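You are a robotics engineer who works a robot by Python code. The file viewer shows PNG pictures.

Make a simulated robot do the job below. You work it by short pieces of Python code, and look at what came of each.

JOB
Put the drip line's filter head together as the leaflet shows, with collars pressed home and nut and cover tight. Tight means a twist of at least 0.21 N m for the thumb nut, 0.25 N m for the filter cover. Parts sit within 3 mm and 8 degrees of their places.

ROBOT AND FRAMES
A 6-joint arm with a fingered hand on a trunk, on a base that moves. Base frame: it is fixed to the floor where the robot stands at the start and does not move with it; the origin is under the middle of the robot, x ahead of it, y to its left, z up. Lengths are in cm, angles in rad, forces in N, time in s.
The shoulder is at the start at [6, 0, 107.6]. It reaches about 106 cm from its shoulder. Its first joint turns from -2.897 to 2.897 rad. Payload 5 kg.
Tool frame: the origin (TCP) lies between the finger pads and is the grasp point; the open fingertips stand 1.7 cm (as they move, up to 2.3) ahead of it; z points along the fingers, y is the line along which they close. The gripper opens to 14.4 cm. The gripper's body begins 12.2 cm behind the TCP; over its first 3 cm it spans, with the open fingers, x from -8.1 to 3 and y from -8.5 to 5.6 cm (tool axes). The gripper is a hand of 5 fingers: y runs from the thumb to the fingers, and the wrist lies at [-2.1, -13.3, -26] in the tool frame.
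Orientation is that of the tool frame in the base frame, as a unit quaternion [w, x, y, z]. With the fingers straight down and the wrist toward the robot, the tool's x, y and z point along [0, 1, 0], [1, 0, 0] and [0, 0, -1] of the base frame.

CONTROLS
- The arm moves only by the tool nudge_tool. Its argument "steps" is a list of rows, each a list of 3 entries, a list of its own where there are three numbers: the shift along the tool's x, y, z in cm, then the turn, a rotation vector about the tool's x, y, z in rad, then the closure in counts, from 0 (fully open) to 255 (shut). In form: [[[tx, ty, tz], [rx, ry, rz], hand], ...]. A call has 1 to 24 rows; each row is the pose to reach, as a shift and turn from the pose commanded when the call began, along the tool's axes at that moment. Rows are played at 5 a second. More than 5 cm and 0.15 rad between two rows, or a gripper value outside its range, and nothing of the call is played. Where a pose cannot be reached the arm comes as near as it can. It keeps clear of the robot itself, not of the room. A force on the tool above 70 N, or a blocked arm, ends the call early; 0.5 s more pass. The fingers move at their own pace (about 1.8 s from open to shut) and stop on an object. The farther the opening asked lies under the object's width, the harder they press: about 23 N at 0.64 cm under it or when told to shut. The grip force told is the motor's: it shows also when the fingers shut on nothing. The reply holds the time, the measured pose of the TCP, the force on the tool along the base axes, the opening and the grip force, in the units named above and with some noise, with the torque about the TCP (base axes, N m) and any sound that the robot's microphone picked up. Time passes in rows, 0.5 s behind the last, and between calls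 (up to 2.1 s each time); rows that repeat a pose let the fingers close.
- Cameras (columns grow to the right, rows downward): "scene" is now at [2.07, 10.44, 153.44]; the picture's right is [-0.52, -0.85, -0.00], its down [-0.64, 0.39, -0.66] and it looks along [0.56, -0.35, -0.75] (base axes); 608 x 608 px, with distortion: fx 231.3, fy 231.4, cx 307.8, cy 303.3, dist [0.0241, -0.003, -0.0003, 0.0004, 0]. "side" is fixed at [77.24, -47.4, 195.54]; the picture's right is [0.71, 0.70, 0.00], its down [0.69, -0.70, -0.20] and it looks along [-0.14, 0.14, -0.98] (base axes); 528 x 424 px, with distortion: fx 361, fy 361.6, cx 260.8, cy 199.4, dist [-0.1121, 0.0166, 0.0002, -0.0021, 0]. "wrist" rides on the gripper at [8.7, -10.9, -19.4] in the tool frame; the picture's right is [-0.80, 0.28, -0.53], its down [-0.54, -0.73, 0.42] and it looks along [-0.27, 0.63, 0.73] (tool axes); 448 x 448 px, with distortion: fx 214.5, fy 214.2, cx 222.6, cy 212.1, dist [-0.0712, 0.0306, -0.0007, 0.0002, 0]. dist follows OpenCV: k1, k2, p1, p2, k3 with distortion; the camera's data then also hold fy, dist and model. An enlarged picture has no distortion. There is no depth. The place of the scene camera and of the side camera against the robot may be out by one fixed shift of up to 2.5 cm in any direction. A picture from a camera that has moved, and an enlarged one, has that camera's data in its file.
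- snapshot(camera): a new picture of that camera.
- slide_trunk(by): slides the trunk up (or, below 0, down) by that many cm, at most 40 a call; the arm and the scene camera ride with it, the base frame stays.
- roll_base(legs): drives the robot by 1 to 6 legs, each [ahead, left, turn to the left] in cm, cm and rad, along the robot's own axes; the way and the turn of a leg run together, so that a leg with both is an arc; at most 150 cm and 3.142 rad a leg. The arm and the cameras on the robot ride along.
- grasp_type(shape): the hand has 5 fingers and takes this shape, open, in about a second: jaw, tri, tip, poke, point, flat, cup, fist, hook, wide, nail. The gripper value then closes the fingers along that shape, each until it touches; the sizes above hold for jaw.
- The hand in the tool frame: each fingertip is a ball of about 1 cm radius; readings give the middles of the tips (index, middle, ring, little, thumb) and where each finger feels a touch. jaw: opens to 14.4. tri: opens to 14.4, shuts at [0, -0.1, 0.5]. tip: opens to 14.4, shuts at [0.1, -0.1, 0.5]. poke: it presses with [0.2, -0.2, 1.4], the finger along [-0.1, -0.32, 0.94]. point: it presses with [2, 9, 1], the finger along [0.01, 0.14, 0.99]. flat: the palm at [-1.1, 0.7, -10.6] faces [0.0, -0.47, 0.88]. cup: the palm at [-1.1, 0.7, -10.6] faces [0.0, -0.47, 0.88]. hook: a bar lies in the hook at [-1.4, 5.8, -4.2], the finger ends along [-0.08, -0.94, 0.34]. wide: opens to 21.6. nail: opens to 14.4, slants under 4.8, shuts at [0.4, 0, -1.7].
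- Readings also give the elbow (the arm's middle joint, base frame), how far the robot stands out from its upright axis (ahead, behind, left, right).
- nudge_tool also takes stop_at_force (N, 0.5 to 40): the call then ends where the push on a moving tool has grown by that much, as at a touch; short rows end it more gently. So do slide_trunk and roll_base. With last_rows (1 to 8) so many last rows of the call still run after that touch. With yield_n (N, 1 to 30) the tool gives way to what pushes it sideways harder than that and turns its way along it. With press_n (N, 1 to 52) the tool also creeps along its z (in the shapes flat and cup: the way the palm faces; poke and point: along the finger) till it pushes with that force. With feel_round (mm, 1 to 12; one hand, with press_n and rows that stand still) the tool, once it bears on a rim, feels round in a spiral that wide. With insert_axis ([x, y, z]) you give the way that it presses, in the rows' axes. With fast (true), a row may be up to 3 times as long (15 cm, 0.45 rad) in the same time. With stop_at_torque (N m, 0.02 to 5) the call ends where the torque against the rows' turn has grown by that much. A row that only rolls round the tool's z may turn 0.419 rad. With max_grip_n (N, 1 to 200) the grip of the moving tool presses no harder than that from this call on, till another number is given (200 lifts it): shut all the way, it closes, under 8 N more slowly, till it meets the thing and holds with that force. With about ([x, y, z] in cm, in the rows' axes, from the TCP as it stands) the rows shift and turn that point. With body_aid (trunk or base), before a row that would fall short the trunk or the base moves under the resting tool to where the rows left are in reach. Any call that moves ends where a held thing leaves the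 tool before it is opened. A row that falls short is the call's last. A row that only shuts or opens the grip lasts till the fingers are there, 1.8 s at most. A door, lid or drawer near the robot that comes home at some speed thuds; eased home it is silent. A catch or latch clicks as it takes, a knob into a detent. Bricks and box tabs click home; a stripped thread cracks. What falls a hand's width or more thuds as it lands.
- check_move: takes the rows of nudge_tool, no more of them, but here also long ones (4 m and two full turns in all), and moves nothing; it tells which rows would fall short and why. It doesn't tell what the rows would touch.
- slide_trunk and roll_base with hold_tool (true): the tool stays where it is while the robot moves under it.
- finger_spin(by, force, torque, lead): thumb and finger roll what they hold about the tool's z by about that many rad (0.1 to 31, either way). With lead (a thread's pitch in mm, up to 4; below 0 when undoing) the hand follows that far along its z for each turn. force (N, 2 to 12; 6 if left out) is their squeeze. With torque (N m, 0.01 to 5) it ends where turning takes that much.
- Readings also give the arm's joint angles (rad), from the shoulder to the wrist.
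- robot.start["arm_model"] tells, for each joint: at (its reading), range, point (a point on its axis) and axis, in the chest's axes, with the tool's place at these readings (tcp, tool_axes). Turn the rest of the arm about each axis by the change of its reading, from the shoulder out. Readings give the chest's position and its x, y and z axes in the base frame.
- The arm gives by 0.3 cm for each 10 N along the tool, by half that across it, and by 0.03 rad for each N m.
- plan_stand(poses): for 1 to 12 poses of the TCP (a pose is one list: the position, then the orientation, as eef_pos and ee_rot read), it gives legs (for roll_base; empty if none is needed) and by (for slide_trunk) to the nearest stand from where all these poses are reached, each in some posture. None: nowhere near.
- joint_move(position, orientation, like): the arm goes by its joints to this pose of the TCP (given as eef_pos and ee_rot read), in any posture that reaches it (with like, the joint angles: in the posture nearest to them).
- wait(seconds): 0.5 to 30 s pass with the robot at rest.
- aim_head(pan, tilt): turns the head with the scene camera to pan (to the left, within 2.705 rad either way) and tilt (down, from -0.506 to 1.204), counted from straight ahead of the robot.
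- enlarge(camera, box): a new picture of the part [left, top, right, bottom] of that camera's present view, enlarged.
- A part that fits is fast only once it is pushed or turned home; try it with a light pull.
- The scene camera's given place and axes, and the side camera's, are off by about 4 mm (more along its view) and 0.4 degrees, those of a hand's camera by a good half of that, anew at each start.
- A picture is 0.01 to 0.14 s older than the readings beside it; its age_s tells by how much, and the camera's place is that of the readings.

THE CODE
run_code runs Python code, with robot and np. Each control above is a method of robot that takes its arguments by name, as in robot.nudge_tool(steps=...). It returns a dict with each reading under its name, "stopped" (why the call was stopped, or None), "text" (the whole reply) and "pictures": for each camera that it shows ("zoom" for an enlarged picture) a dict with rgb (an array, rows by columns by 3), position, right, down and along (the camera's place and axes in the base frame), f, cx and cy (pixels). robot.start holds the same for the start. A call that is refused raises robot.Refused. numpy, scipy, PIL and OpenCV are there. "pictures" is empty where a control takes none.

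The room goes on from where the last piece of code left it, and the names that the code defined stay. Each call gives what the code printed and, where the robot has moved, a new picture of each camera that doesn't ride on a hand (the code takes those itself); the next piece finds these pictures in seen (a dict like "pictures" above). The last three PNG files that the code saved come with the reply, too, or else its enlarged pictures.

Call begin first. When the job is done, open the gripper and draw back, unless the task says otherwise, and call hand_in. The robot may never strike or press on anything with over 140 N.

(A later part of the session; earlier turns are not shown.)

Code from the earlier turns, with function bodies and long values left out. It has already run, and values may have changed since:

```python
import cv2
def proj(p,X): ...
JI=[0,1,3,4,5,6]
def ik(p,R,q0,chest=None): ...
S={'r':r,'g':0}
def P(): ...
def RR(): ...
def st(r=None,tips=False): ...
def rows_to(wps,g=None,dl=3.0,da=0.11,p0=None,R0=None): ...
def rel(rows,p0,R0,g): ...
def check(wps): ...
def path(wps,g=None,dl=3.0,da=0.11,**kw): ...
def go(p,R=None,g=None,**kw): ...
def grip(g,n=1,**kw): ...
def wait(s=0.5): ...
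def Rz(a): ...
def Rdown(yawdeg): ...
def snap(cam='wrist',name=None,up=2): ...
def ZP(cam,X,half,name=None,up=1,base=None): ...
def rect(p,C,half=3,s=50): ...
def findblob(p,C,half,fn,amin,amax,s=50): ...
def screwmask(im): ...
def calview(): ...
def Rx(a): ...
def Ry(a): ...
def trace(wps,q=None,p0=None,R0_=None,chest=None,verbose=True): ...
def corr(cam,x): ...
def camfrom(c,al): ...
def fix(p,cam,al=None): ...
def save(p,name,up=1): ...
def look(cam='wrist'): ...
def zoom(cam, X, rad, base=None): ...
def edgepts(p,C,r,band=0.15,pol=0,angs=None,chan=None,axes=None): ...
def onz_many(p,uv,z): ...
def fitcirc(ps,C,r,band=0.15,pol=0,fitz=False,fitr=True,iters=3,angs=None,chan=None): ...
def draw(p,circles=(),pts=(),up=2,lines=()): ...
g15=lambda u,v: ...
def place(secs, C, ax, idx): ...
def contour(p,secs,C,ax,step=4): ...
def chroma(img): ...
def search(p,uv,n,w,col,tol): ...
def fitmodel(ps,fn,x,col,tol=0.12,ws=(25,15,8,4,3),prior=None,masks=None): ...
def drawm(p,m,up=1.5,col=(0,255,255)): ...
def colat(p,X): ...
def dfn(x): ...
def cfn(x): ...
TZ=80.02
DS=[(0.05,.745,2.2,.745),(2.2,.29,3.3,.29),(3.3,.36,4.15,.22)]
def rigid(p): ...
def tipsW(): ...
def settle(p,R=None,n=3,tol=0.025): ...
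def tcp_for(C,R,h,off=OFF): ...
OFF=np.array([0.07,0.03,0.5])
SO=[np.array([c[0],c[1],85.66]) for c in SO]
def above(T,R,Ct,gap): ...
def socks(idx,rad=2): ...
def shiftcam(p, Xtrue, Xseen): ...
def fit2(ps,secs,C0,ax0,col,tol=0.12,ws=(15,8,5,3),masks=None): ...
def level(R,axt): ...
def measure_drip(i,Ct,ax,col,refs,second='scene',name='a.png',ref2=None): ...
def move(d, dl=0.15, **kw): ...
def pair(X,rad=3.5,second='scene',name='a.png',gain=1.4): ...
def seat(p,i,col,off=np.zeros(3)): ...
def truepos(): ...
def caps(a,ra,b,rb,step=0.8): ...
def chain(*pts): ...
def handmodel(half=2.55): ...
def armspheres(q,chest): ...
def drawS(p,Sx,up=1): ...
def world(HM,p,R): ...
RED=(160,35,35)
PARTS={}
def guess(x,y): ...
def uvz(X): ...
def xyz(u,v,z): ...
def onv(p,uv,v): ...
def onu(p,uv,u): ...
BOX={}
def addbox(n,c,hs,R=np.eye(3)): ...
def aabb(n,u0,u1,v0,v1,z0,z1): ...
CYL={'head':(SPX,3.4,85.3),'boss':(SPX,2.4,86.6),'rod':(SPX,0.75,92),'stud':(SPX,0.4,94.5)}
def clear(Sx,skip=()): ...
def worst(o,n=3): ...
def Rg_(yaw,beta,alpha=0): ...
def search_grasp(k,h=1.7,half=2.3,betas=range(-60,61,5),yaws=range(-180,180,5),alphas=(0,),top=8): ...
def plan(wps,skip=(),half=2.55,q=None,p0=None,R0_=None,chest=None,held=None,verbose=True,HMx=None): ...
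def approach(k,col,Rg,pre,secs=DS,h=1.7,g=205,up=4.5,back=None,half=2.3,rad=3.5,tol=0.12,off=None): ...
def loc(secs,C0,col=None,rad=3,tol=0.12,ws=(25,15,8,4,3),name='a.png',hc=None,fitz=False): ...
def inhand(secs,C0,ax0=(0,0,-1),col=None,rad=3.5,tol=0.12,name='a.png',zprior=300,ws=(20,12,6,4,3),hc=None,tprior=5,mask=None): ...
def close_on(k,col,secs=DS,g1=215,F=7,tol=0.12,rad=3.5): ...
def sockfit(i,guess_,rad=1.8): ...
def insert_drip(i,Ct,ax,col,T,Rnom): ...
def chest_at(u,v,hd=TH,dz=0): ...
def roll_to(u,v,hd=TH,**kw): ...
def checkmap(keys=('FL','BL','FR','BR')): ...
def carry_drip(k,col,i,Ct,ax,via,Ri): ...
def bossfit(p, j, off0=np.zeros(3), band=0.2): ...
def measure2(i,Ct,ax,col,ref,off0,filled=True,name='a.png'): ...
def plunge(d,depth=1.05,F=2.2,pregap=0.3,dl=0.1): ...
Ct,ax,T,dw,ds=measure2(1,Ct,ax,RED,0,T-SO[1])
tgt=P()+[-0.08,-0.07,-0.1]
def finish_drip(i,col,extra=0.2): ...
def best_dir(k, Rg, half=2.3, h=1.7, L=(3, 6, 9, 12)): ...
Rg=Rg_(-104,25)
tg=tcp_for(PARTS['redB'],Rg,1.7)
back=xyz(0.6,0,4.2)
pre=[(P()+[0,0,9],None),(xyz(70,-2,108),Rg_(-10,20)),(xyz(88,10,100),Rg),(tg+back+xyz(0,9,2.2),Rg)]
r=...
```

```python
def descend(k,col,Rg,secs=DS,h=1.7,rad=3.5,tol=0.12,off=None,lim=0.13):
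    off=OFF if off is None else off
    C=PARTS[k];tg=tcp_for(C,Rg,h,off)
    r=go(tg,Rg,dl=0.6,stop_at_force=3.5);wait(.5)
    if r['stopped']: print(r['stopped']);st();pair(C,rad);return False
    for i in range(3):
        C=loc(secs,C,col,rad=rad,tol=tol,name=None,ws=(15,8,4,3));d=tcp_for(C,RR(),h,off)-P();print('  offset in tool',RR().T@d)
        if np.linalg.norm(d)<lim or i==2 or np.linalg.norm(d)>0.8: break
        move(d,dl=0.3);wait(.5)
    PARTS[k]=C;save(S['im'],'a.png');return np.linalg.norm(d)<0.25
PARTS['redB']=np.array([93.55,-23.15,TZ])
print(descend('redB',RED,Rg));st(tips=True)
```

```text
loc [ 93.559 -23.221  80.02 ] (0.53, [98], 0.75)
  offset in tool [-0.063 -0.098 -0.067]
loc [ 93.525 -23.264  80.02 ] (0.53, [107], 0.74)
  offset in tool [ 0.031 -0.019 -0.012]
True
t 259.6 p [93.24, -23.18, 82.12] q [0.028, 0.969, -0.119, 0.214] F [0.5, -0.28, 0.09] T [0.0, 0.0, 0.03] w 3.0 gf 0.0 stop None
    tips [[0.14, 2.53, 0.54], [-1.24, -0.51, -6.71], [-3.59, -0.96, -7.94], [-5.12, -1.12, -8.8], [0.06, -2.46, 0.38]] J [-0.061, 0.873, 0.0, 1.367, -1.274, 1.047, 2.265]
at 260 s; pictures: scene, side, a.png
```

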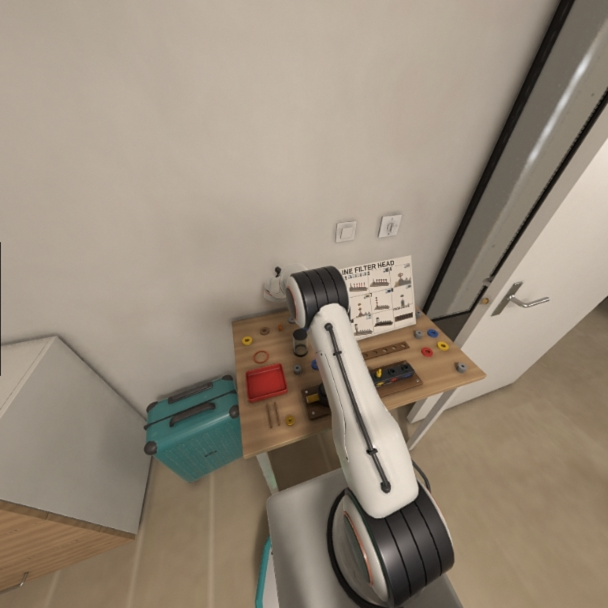

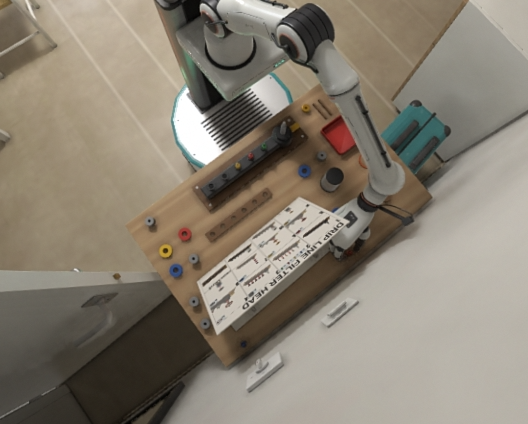

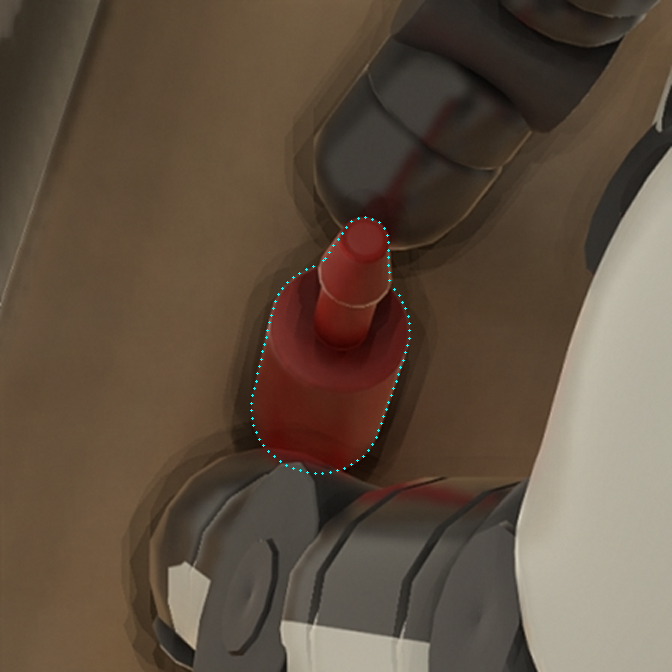

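```python
Ct,ax=close_on('redB',RED);save(S['im'],'b.png')
if S['r']['grasp_force']>4 and S['r']['gripper_width']>0.6:
    move(xyz(0,0,2.2),dl=0.7);Ri=Rg_(10,25);p_=P()
    held=np.array([np.r_[Ct+ax*0.75,0.8]]);CYL.pop('redB',None)
    w1=[(p_+xyz(0,3,1),None),(p_+xyz(-0.5,9,4),None)]
    if plan(w1,half=1.6,held=held):
        r=path(w1,dl=1.2,stop_at_force=8)
        if not r['stopped']: out=carry_drip('redB',RED,3,Ct,ax,[(xyz(88,10,100),None),(xyz(70,-4,108),Rg_(-10,25))],Ri)
```

```text
t 263.0 p [93.24, -23.18, 82.13] q [0.028, 0.969, -0.119, 0.214] F [-0.19, -0.06, 0.11] T [-0.01, 0.01, 0.03] w 1.24 gf 7.0 stop None
    {'touch': [[0.11, 0.65, 0.55], None, None, None, [0.12, -0.82, 0.35]], "joints allow a turn about the tool's z of": [1.396, -1.222]}
    tips [[0.18, 1.36, 0.51], [-1.21, -0.39, -8.16], [-3.49, -0.79, -9.19], [-5.17, -0.76, -9.97], [0.02, -1.71, 0.42]] J [-0.061, 0.873, 0.0, 1.367, -1.274, 1.047, 2.265]
inhand C [-0.592  0.025  2.041] ax [ 0.419 -0.008 -0.908] tilt deg 0.7 (0.37, [67], 0.88)
0 ok  err 0.0 step 0.03 J6 1.09 marg 0.78 hand [('wall', 1.9), ('leaflet', 2.9), ('plate', 4.1)] arm [('wall', 9.3), ('leaflet', 10.3)] [-0.11  0.82  1.36 -1.25  1.12  2.21]
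1 ok  err 0.0 step 0.03 J6 1.15 marg 0.80 hand [('wall', 2.0), ('leaflet', 3.7), ('plate', 4.2)] arm [('wall', 9.5), ('leaflet', 13.4)] [-0.2   0.79  1.34 -1.24  1.24  2.18]
0 ok  err 0.0 step 0.04 J6 1.26 marg 0.83 hand [('wall', 2.9), ('plate', 6.5), ('cover', 6.9)] arm [('wall', 10.4), ('leaflet', 19.4)] [-0.41  0.57  1.4  -1.25  1.54  2.07]
1 ok  err 0.0 step 0.35 J6 0.39 marg 0.39 hand [('leaflet', 9.9), ('wall', 11.1), ('cover', 12.1)] arm [('wall', 18.7), ('stud', 26.0)] [ 0.43 -0.11  2.08  0.57  0.96 -0.97]
2 ok  err 0.0 step 0.09 J6 1.01 marg 0.47 hand [('d2n', 7.4), ('d2', 9.0), ('so2', 9.8)] arm [('door', 19.4), ('handle', 23.6)] [ 1.07  0.31  1.88  0.28  1.58 -2.02]
3 ok  err 0.0 step 0.04 J6 1.41 marg 0.64 hand [('bar', 1.4), ('so4', 3.1), ('so2', 3.3)] arm [('door', 19.4), ('handle', 20.6)] [ 1.07  0.45  1.92  0.39  1.41 -2.09]
sock 3 [-0.031  0.034] 0.002
t 280.3 p [49.13, -34.52, 90.42] q [-0.168, 0.629, 0.747, 0.137] F [0.28, 0.09, 0.33] T [0.04, -0.02, -0.01] w 1.02 gf 6.8 stop None
    {'touch': [[0.11, 0.72, 0.64], None, None, None, [0.07, -0.7, 0.34]]}
    tips [[0.05, 1.46, 0.62], [-1.22, -0.29, -8.32], [-3.59, -0.57, -9.25], [-5.17, -0.76, -9.97], [0.08, -1.64, 0.35]] J [1.065, 0.407, 0.0, 1.916, 0.354, 1.445, -2.061]
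inhand C [-0.608 -0.071  2.034] ax [ 0.428  0.061 -0.902] tilt deg 3.9 (0.48, [69], 0.87)
sock 3 [ 0.272 -0.074] 0.034
at 280 s; pictures: scene, side, b.png, a.png
```

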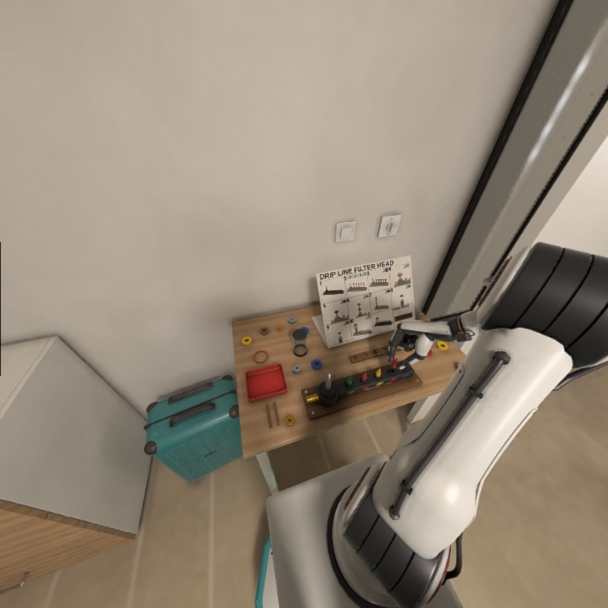

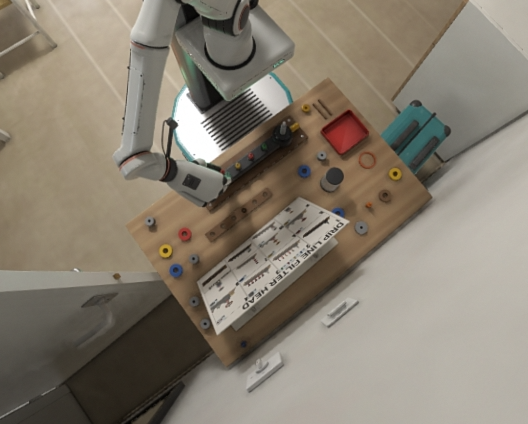

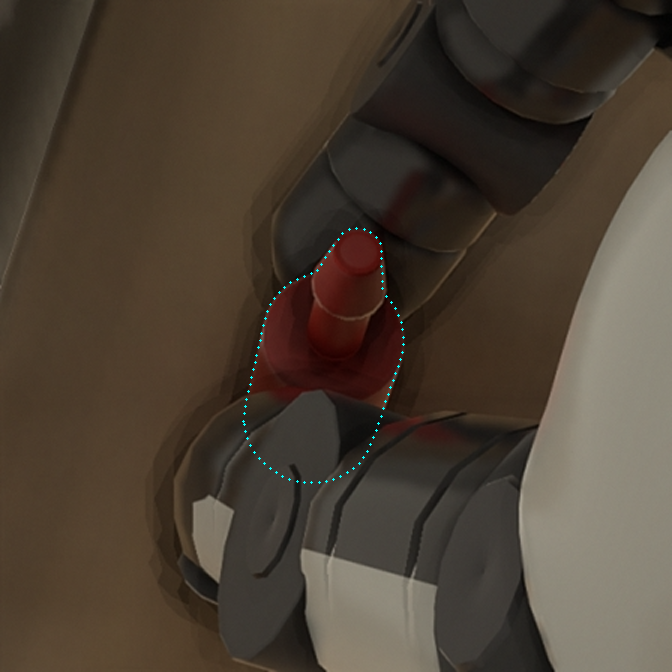

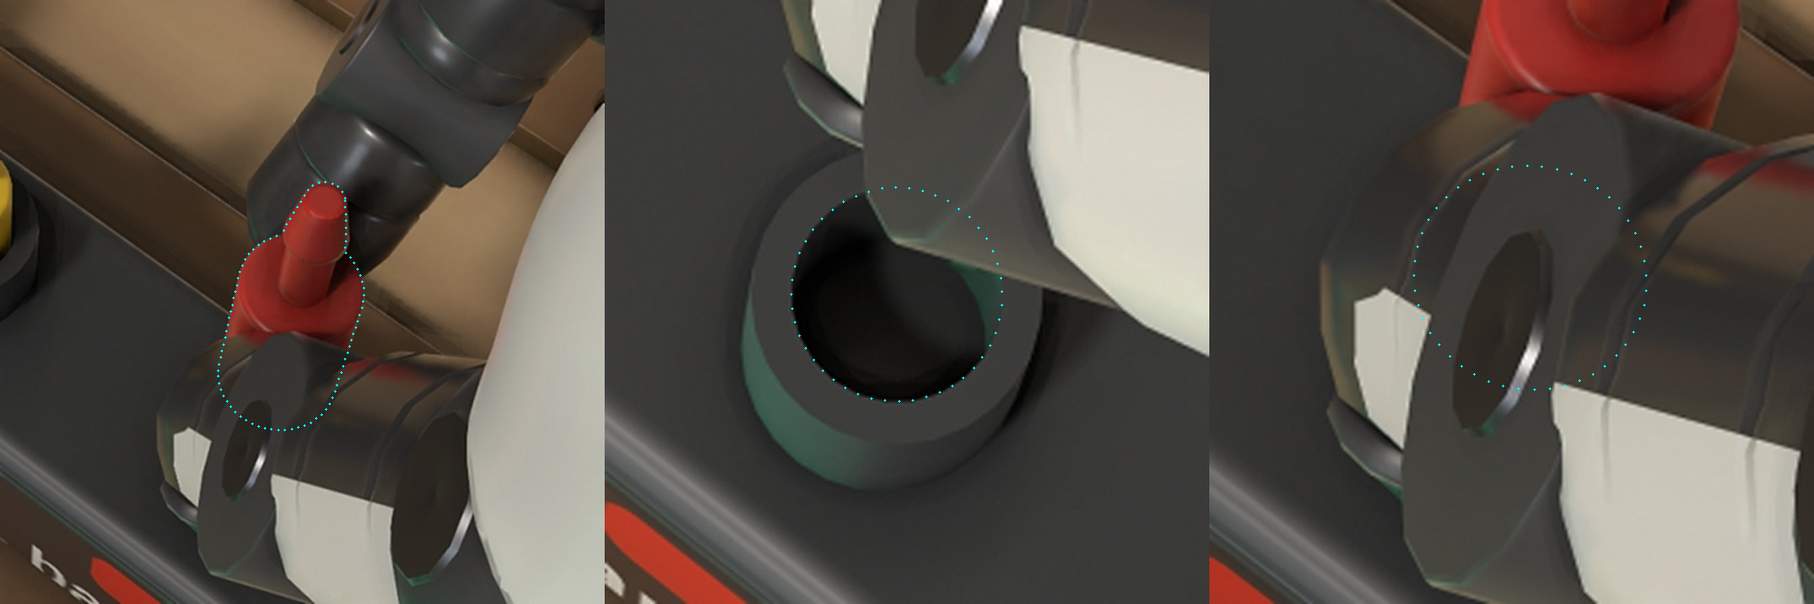

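```python
Ct,ax,T,_=out
Ri=level(Ri,ax);go(above(T,Ri,Ct,0.7),Ri,dl=0.6);wait(.5)
Ct,ax,T,dw,ds=measure2(3,Ct,ax,RED,2,T-SO[3])
```

```text
ref off [0.022 0.048 0.   ] 0.017
inhand C [-0.612 -0.071  2.032] ax [ 0.43   0.062 -0.901] tilt deg 0.3 (0.4, [69], 0.88)
  wrist: to go [ 0.016 -0.164 -0.831]
  scene off [ 0.132 -0.07   0.   ] 0.012 0.01
  scene: to go [ 0.001 -0.26  -0.831] ax [-0.017 -0.002  1.   ] wrist ax [-0.002  0.005  1.   ] (0.48, [79], 0.86)
at 282 s; pictures: scene, side, a.png
```

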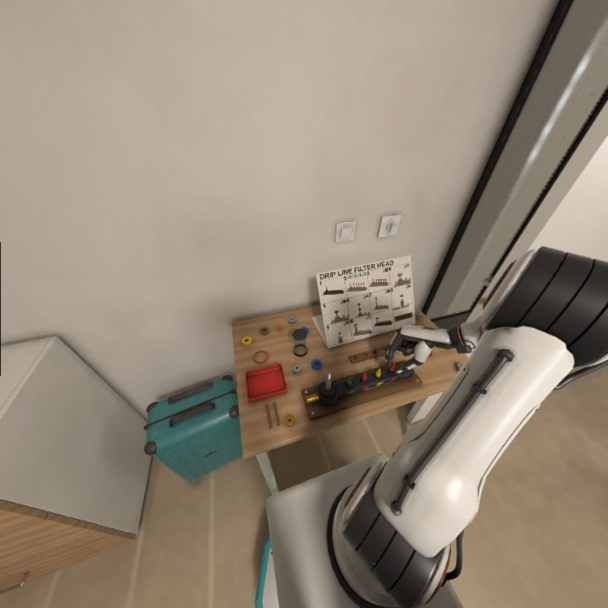

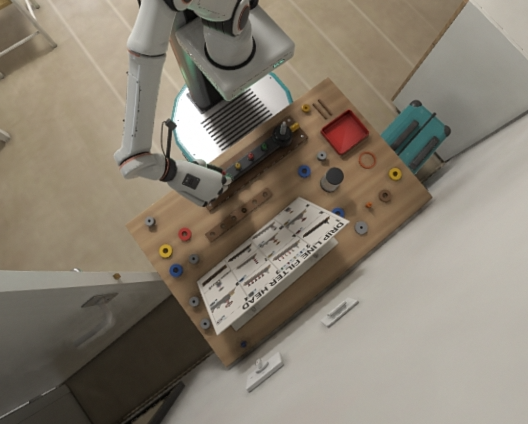

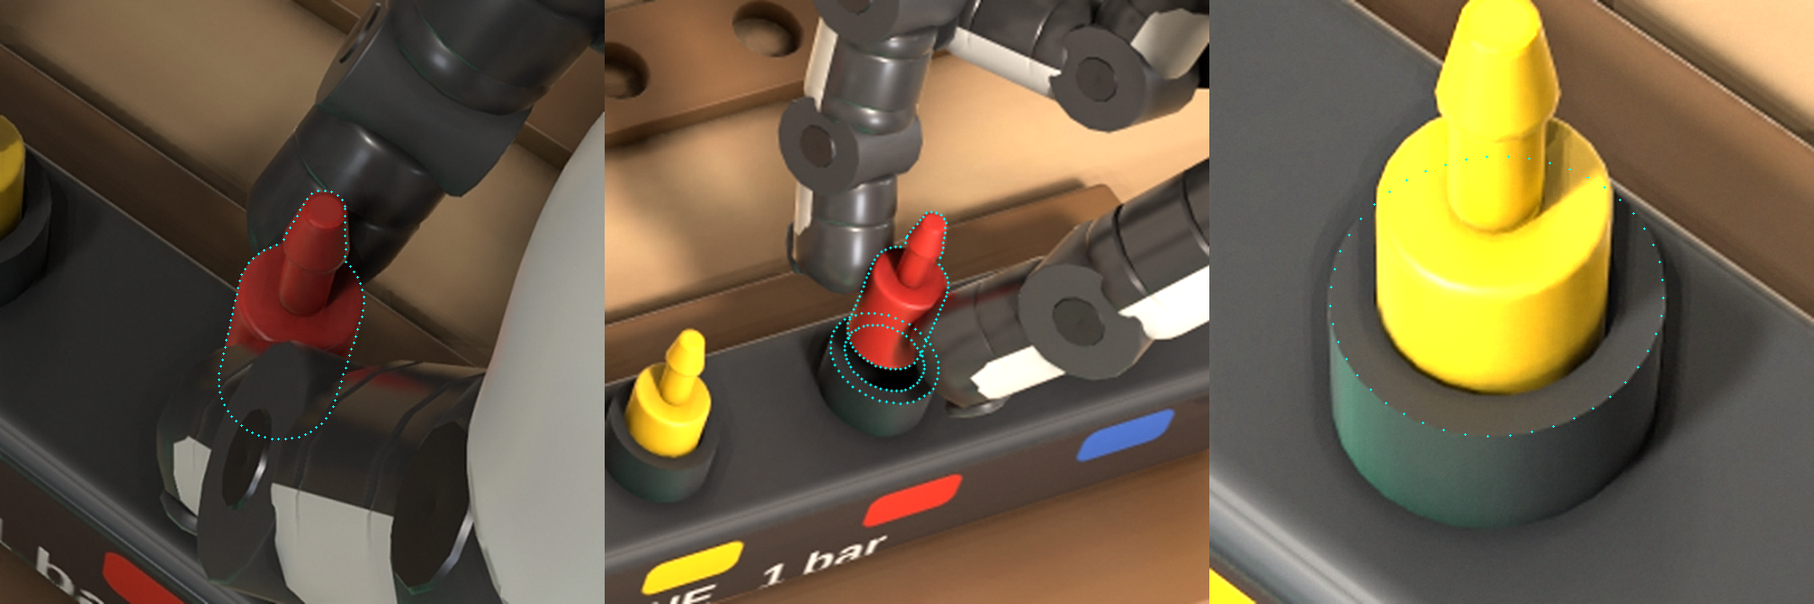

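```python
dep,tgt=plunge(ds+[-0.03,0.01,0],F=2.6,pregap=0.4)
_=pair(T+[0,0,1])
```

```text
left [ 0.051  0.02  -0.401]
t 287.1 p [49.15, -34.36, 86.91] q [-0.148, 0.621, 0.753, 0.164] F [1.23, 1.82, 1.12] T [0.04, -0.03, -0.02] w 1.08 gf 6.7 stop None
    {'touch': [[0.09, 0.64, 0.58], None, None, None, [0.08, -0.76, 0.48]]}
  depth 0.85 xy err [-0.011 -0.   ] stopped
at 287 s; pictures: scene, side, a.png
```

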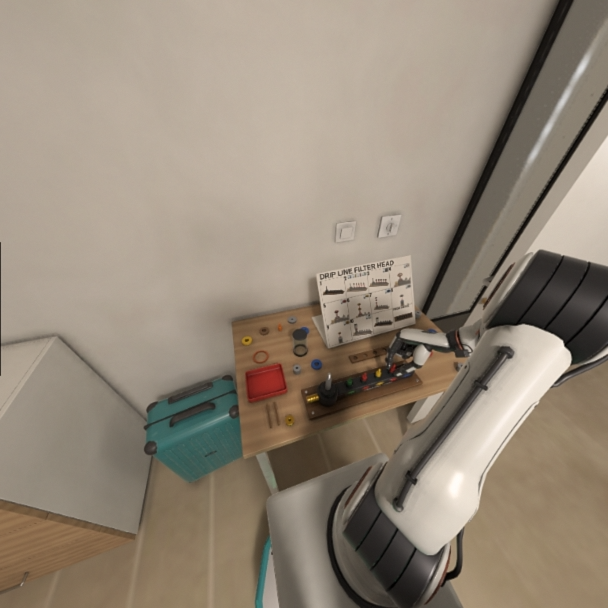

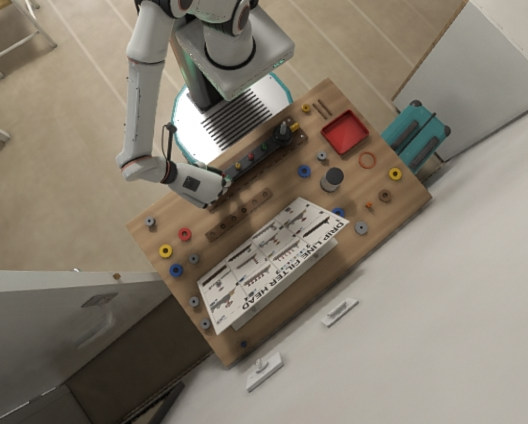

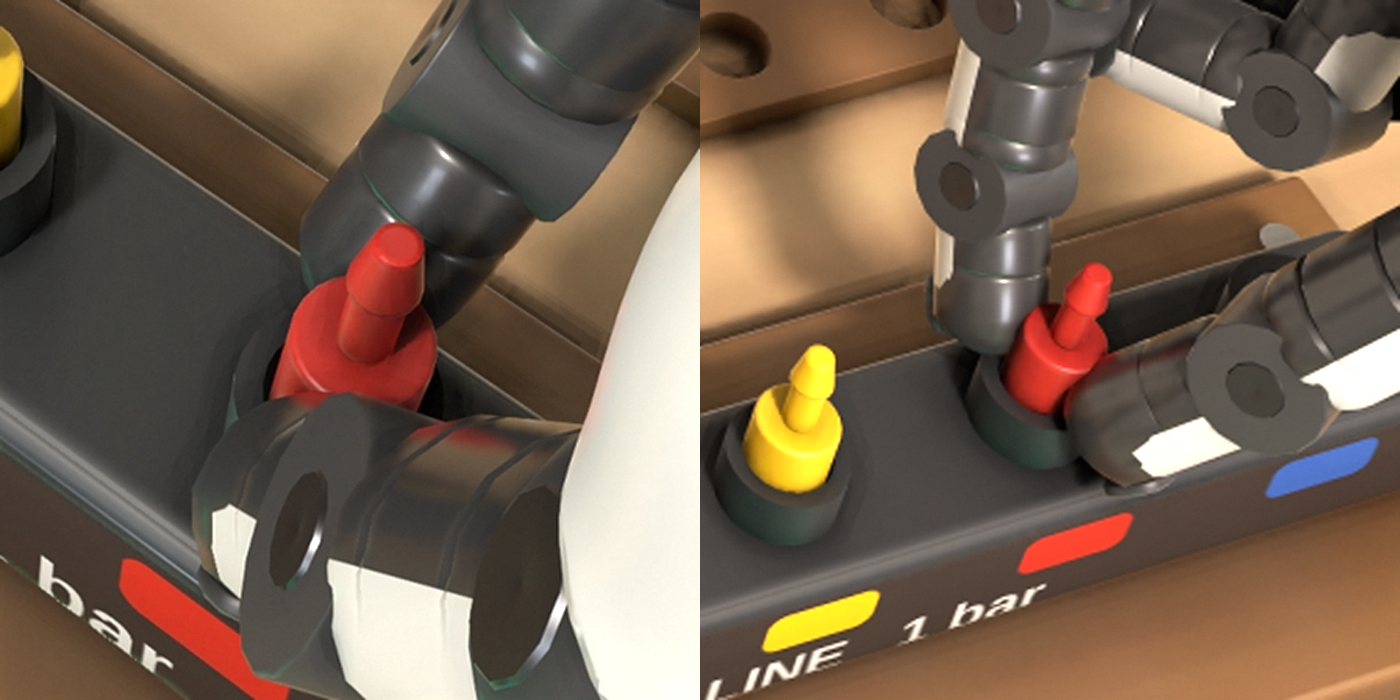

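```python
finish_drip(3,RED,extra=0.15)
for Rn in [(90,-45),(85,-45),(80,-45),(80,-50),(70,-50)]:
    Rg=Rg_(*Rn);c,tg=best_dir('bd',Rg);res=[]
    for du in (-4,-3,-2,-1,0):
        for dv in (0,-0.5):
            for dz in (0.5,1,2,3,4):
                d1=xyz(du,dv,dz);a=[c(d1*t) for t in (0,.25,.5,.75,1)]
                if min(x[1] for x in a)<0.35: continue
                for d2 in [xyz(0,-8,2),xyz(-2,-7,3),xyz(-1,-6,5),xyz(0,-5,6)]:
                    b_=[c(d1+d2*t) for t in np.linspace(0.1,1,10)]
                    res.append((round(float(min(min(x[0] for x in a+b_),min(x[1] for x in b_)+0.8)),2),round(float(min(x[1] for x in b_)),2),(du,dv,dz),uvz(d2).round(0)))
    res.sort(key=lambda x:(-x[0],-x[1]));print(Rn,res[:3])
    for bu,bv,dz in [(16,-14,0),(18,-20,0),(20,-24,0),(20,-24,8),(16,-24,0)]:
        ch=chest_at(bu,bv,dz=dz);q,e=ik(tg,Rg,[0.9,1,0,1,0.3,1.5,-2.4],ch);print('    ',bu,bv,dz,q.round(2)[JI],round(e,2),worst(clear(armspheres(q,ch))))
```

```text
t 288.3 p [49.16, -34.37, 86.87] q [-0.148, 0.621, 0.753, 0.164] F [1.0, 1.5, 2.0] T [0.01, 0.01, 0.03] w 1.09 gf 6.6 stop stopped in row 2: the force on the tool changed by as much as was asked; the commanded pose now lies on the row's line, as far along as the tool got
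    {'touch': [[0.1, 0.7, 0.59], None, None, None, [0.12, -0.84, 0.47]], "joints allow a turn about the tool's z of": [1.222, -0.698], 'stopped in row 2': "the force on the tool changed by as much as was asked; the commanded pose now lies on the row's line, as far along as the tool got"}
seat z (scene) (np.float64(84.500284249145), (1.0, [84], 0.7))
(90, -45) [(1.85, 1.74, (0, 0, 4), array([-0., -5.,  6.])), (1.85, 1.61, (0, 0, 4), array([-1., -6.,  5.])), (1.85, 1.46, (0, -0.5, 4), array([-0., -5.,  6.]))]
     16 -14 0 [ 0.68  1.59  0.03  0.35  1.72 -3.  ] 8.35 [('leaflet', 2.9), ('handle', 6.2), ('gus2', 7.3)]
     18 -20 0 [ 0.64  1.59  0.03  0.32  1.79 -3.  ] 7.68 [('leaflet', 4.1), ('handle', 5.6), ('door', 6.2)]
     20 -24 0 [ 0.61  1.59  0.03  0.3   1.85 -3.  ] 8.57 [('leaflet', 4.1), ('strip', 4.2), ('wall', 4.8)]
     20 -24 8 [ 0.6   1.69  0.03  0.33  1.73 -3.  ] 9.03 [('leaflet', 3.9), ('wall', 4.9), ('strip', 5.0)]
     16 -24 0 [ 0.59  1.59  0.03  0.34  1.78 -3.  ] 6.49 [('handle', 4.2), ('door', 4.7), ('leaflet', 5.1)]
(85, -45) [(1.78, 1.74, (0, 0, 4), array([-0., -5.,  6.])), (1.78, 1.6, (0, 0, 4), array([-1., -6.,  5.])), (1.78, 1.46, (0, -0.5, 4), array([-0., -5.,  6.]))]
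     16 -14 0 [ 0.69  1.59  0.03  0.38  1.7  -3.  ] 6.11 [('leaflet', 3.6), ('handle', 5.3), ('door', 6.6)]
     18 -20 0 [ 0.65  1.59  0.03  0.35  1.77 -3.  ] 6.06 [('handle', 4.7), ('leaflet', 4.8), ('door', 5.4)]
     20 -24 0 [ 0.62  1.59  0.03  0.32  1.83 -3.  ] 7.63 [('strip', 4.0), ('handle', 4.5), ('leaflet', 4.7)]
     20 -24 8 [ 0.61  1.7   0.03  0.37  1.71 -3.  ] 7.91 [('leaflet', 4.6), ('strip', 4.9), ('handle', 5.2)]
     16 -24 0 [ 0.6   1.6   0.03  0.37  1.76 -3.  ] 5.15 [('handle', 3.4), ('door', 3.9), ('leaflet', 5.6)]
(80, -45) [(1.5, 1.46, (0, -0.5, 4), array([-0., -5.,  6.])), (1.5, 1.03, (0, 0, 3), array([-0., -5.,  6.])), (1.5, 0.91, (0, -0.5, 4), array([-0., -8.,  2.]))]
     16 -14 0 [ 0.7   1.6   0.03  0.41  1.68 -3.  ] 3.96 [('leaflet', 4.2), ('handle', 4.5), ('door', 5.8)]
     18 -20 0 [ 0.66  1.6   0.03  0.38  1.75 -3.  ] 5.03 [('handle', 4.0), ('door', 4.7), ('leaflet', 5.3)]
     20 -24 0 [ 0.59  1.09  0.91  0.52  1.35 -3.  ] 7.86 [('leaflet', 3.9), ('door', 7.0), ('wall', 7.5)]
     20 -24 8 [ 0.63  1.71  0.03  0.4   1.69 -3.  ] 7.35 [('handle', 4.3), ('door', 4.7), ('strip', 4.8)]
     16 -24 0 [ 0.61  1.61  0.03  0.4   1.73 -3.  ] 4.67 [('handle', 2.7), ('door', 3.2), ('leaflet', 6.1)]
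(80, -50) [(0.24, 1.75, (0, 0, 4), array([-0., -5.,  6.])), (0.11, 1.48, (0, -0.5, 4), array([-0., -5.,  6.])), (0.04, 1.04, (0, 0, 3), array([-0., -5.,  6.]))]
     16 -14 0 [ 0.7   1.61  0.03  0.47  1.63 -3.  ] 5.52 [('leaflet', 4.2), ('handle', 4.4), ('door', 5.7)]
     18 -20 0 [ 0.66  1.61  0.03  0.43  1.71 -3.  ] 6.89 [('handle', 3.8), ('door', 4.6), ('leaflet', 5.2)]
     20 -24 0 [ 0.58  1.09  0.92  0.55  1.31 -3.  ] 10.0 [('leaflet', 3.6), ('door', 7.3), ('wall', 7.4)]
     20 -24 8 [ 0.63  1.71  0.03  0.45  1.64 -3.  ] 9.21 [('handle', 4.2), ('door', 4.7), ('strip', 4.9)]
     16 -24 0 [ 0.62  1.62  0.03  0.46  1.69 -3.  ] 6.46 [('handle', 2.6), ('door', 3.2), ('leaflet', 6.0)]
(70, -50) [(-0.12, 1.5, (0, -0.5, 4), array([-0., -5.,  6.])), (-0.19, 1.06, (0, 0, 3), array([-0., -5.,  6.])), (-0.44, 0.71, (0, -0.5, 3), array([-0., -5.,  6.]))]
     16 -14 0 [ 0.72  1.63  0.03  0.53  1.57 -3.  ] 3.52 [('handle', 3.0), ('door', 4.5), ('leaflet', 5.1)]
     18 -20 0 [ 0.62  1.11  0.92  0.67  1.19 -3.  ] 7.27 [('leaflet', 2.7), ('handle', 6.9), ('door', 7.2)]
     20 -24 0 [ 0.58  0.95  1.18  0.73  1.07 -3.  ] 8.28 [('leaflet', 1.8), ('door', 7.6), ('handle', 8.1)]
     20 -24 8 [ 0.57  1.14  1.03  0.73  1.06 -3.  ] 9.52 [('leaflet', 1.9), ('door', 7.9), ('wall', 8.7)]
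     16 -24 0 [ 0.56  1.07  1.    0.74  1.11 -3.  ] 6.72 [('leaflet', 2.7), ('door', 6.3), ('handle', 6.5)]
at 292 s; pictures: scene, side, a.png
```

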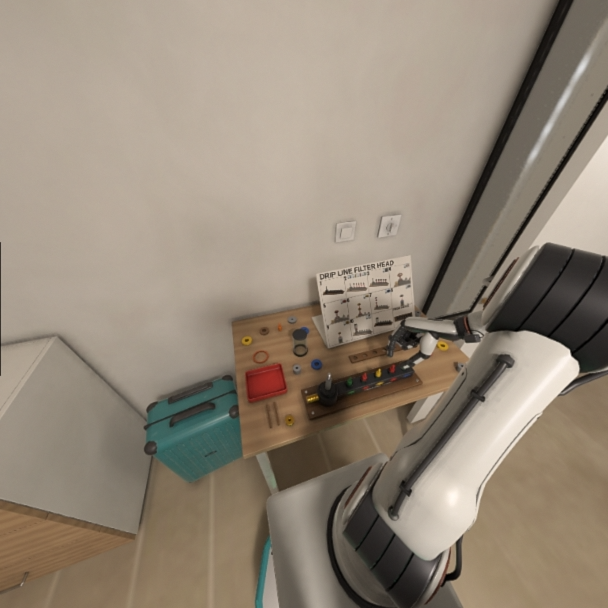

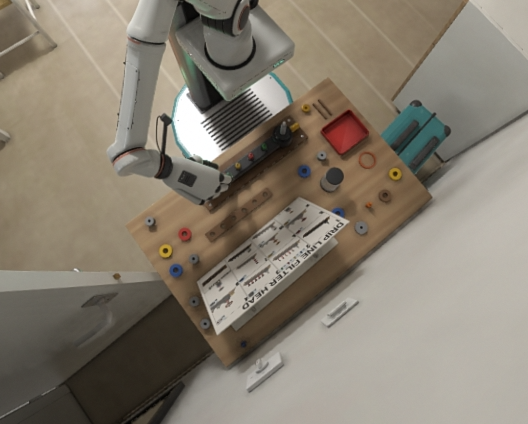

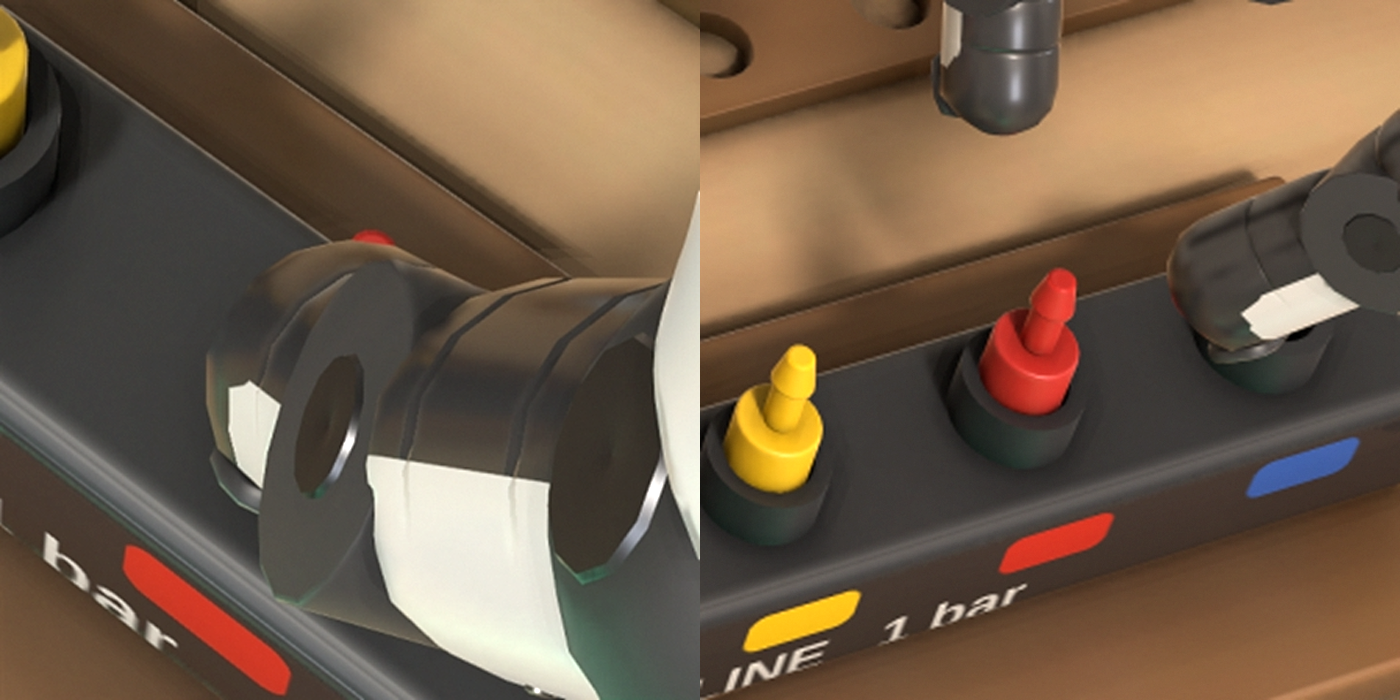

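```python
def allik(p,R,ch,n=40,seed=0):
    rng=np.random.default_rng(seed);sol=[]
    for i in range(n):
        q0=np.array([rng.uniform(-0.5,1.2),rng.uniform(0,1.2),0,rng.uniform(0.6,2),rng.uniform(-2.8,2.8),rng.uniform(-2.5,2.5),rng.uniform(-2.9,2.9)])
        q,e=ik(p,R,q0,ch)
        if e<0.02 and all(np.abs(q-s).max()>0.05 for s in sol): sol.append(q)
    return sol
for Rn in [(90,-45),(85,-42),(95,-40)]:
    Rg=Rg_(*Rn);tg=tcp_for(PARTS['bd'],Rg,1.7)
    for bu,bv,dz in [(18,-20,0),(20,-26,0),(16,-28,0)]:
        ch=chest_at(bu,bv,dz=dz)
        for q in allik(tg,Rg,ch,25): print(Rn,bu,bv,dz,q.round(2)[JI],worst(clear(armspheres(q,ch))))
```

```text
(90, -45) 18 -20 0 [ 0.7   1.35  0.54 -1.63 -1.75  0.77] [('handle', 1.5), ('door', 2.3), ('leaflet', 7.9)]
(90, -45) 18 -20 0 [0.7  1.35 0.54 0.44 1.75 2.83] [('handle', 1.5), ('door', 2.3), ('leaflet', 7.9)]
(90, -45) 20 -26 0 [ 0.66  1.1   1.03 -1.66 -1.54  0.51] [('handle', 1.3), ('door', 1.7), ('leaflet', 8.4)]
(90, -45) 20 -26 0 [0.66 1.1  1.03 0.58 1.54 2.75] [('handle', 1.3), ('door', 1.7), ('leaflet', 8.4)]
(90, -45) 16 -28 0 [ 0.6   1.17  0.88 -1.66 -1.53  0.59] [('handle', 0.7), ('door', 0.8), ('leaflet', 8.6)]
(90, -45) 16 -28 0 [0.6  1.17 0.88 0.59 1.53 2.84] [('handle', 0.7), ('door', 0.8), ('leaflet', 8.6)]
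(85, -42) 18 -20 0 [ 0.69  1.27  0.68 -1.69 -1.62  0.76] [('handle', 2.5), ('door', 3.2), ('leaflet', 7.2)]
(85, -42) 18 -20 0 [0.69 1.27 0.69 0.49 1.62 2.93] [('handle', 2.4), ('door', 3.2), ('leaflet', 7.2)]
(85, -42) 20 -26 0 [ 0.64  1.05  1.1  -1.7  -1.44  0.54] [('handle', 2.4), ('door', 2.4), ('leaflet', 7.5)]
(85, -42) 20 -26 0 [0.64 1.05 1.1  0.62 1.44 2.86] [('handle', 2.4), ('door', 2.4), ('leaflet', 7.5)]
(85, -42) 16 -28 0 [ 0.58  1.12  0.96 -1.7  -1.43  0.63] [('door', 1.6), ('handle', 2.1), ('leaflet', 7.5)]
(85, -42) 16 -28 0 [0.58 1.12 0.96 0.62 1.43 2.95] [('door', 1.6), ('handle', 2.1), ('leaflet', 7.5)]
(95, -40) 20 -26 0 [ 0.64  1.19  0.8  -1.71 -1.71  0.72] [('handle', 2.4), ('door', 2.5), ('strip', 6.0)]
(95, -40) 20 -26 0 [0.64 1.19 0.8  0.39 1.71 2.81] [('handle', 2.4), ('door', 2.4), ('strip', 6.0)]
(95, -40) 16 -28 0 [ 0.59  1.32  0.57 -1.69 -1.75  0.85] [('door', 1.6), ('handle', 1.6), ('strip', 6.0)]
(95, -40) 16 -28 0 [0.59 1.32 0.57 0.38 1.75 2.91] [('door', 1.5), ('handle', 1.6), ('strip', 6.0)]
at 292 s; pictures: none, as the robot has not moved
```

```python
def boxlines(n):
    c,hs,R=BOX[n];L=[]
    for a in range(3):
        b_,c_=[i for i in range(3) if i!=a]
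        for s1 in (-1,1):
            for s2 in (-1,1):
                e=np.zeros(3);e[b_]=s1*hs[b_];e[c_]=s2*hs[c_];d=np.zeros(3);d[a]=hs[a];L.append((c+R@(e-d),c+R@(e+d)))
    return L
def drawboxes(p,names,up=1.5):
    im=cv2.resize(p['rgb'],None,fx=up,fy=up,interpolation=cv2.INTER_CUBIC)
    for n in names:
        for A,B in boxlines(n):
            X=np.linspace(A,B,max(8,int(np.linalg.norm(B-A)/1.0)));dz=(X-p['position'])@p['along'];X=X[dz>0.55*np.linalg.norm(X-p['position'],axis=1)]
            if len(X)==0: continue
            for u in (proj(p,X).reshape(-1,2)+.5)*up:
                if abs(u).max()<5000: cv2.circle(im,(int(u[0]),int(u[1])),1,(255,0,0),-1)
    return im
wp=[(P()+[0,0,9],None),(xyz(50,-22,112),Rdown(10))]
plan(wp);path(wp);wait(.5)
nm=['door','handle','leaflet','strip','sw2','knob']
zs=zoom('side',xyz(75,-66,98),26);zw=zoom('wrist',xyz(61,-68,100),16)
save(drawboxes(zs,nm,2),'a.png');save(drawboxes(zw,nm,2),'b.png');save(drawboxes(fix(c if isinstance(c,dict) else robot.start['pictures']['scene'],'scene'),nm,1.5),'c.png')
```

```text
0 ok  err 0.0 step 0.04 J6 1.55 marg 0.66 hand [('d3n', 4.2), ('d2n', 5.8), ('d3', 5.9)] arm [('door', 19.6), ('handle', 21.8)] [ 1.09  0.26  1.85  0.26  1.69 -2.06]
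1 ok  err 0.0 step 0.09 J6 1.49 marg 0.46 hand [('d3n', 12.6), ('d2n', 13.1), ('d3', 14.5)] arm [('door', 21.9), ('stud', 26.5)] [ 1.   -0.33  2.1   0.23  1.49 -1.91]
at 295 s; pictures: scene, side, a.png, b.png, c.png
```

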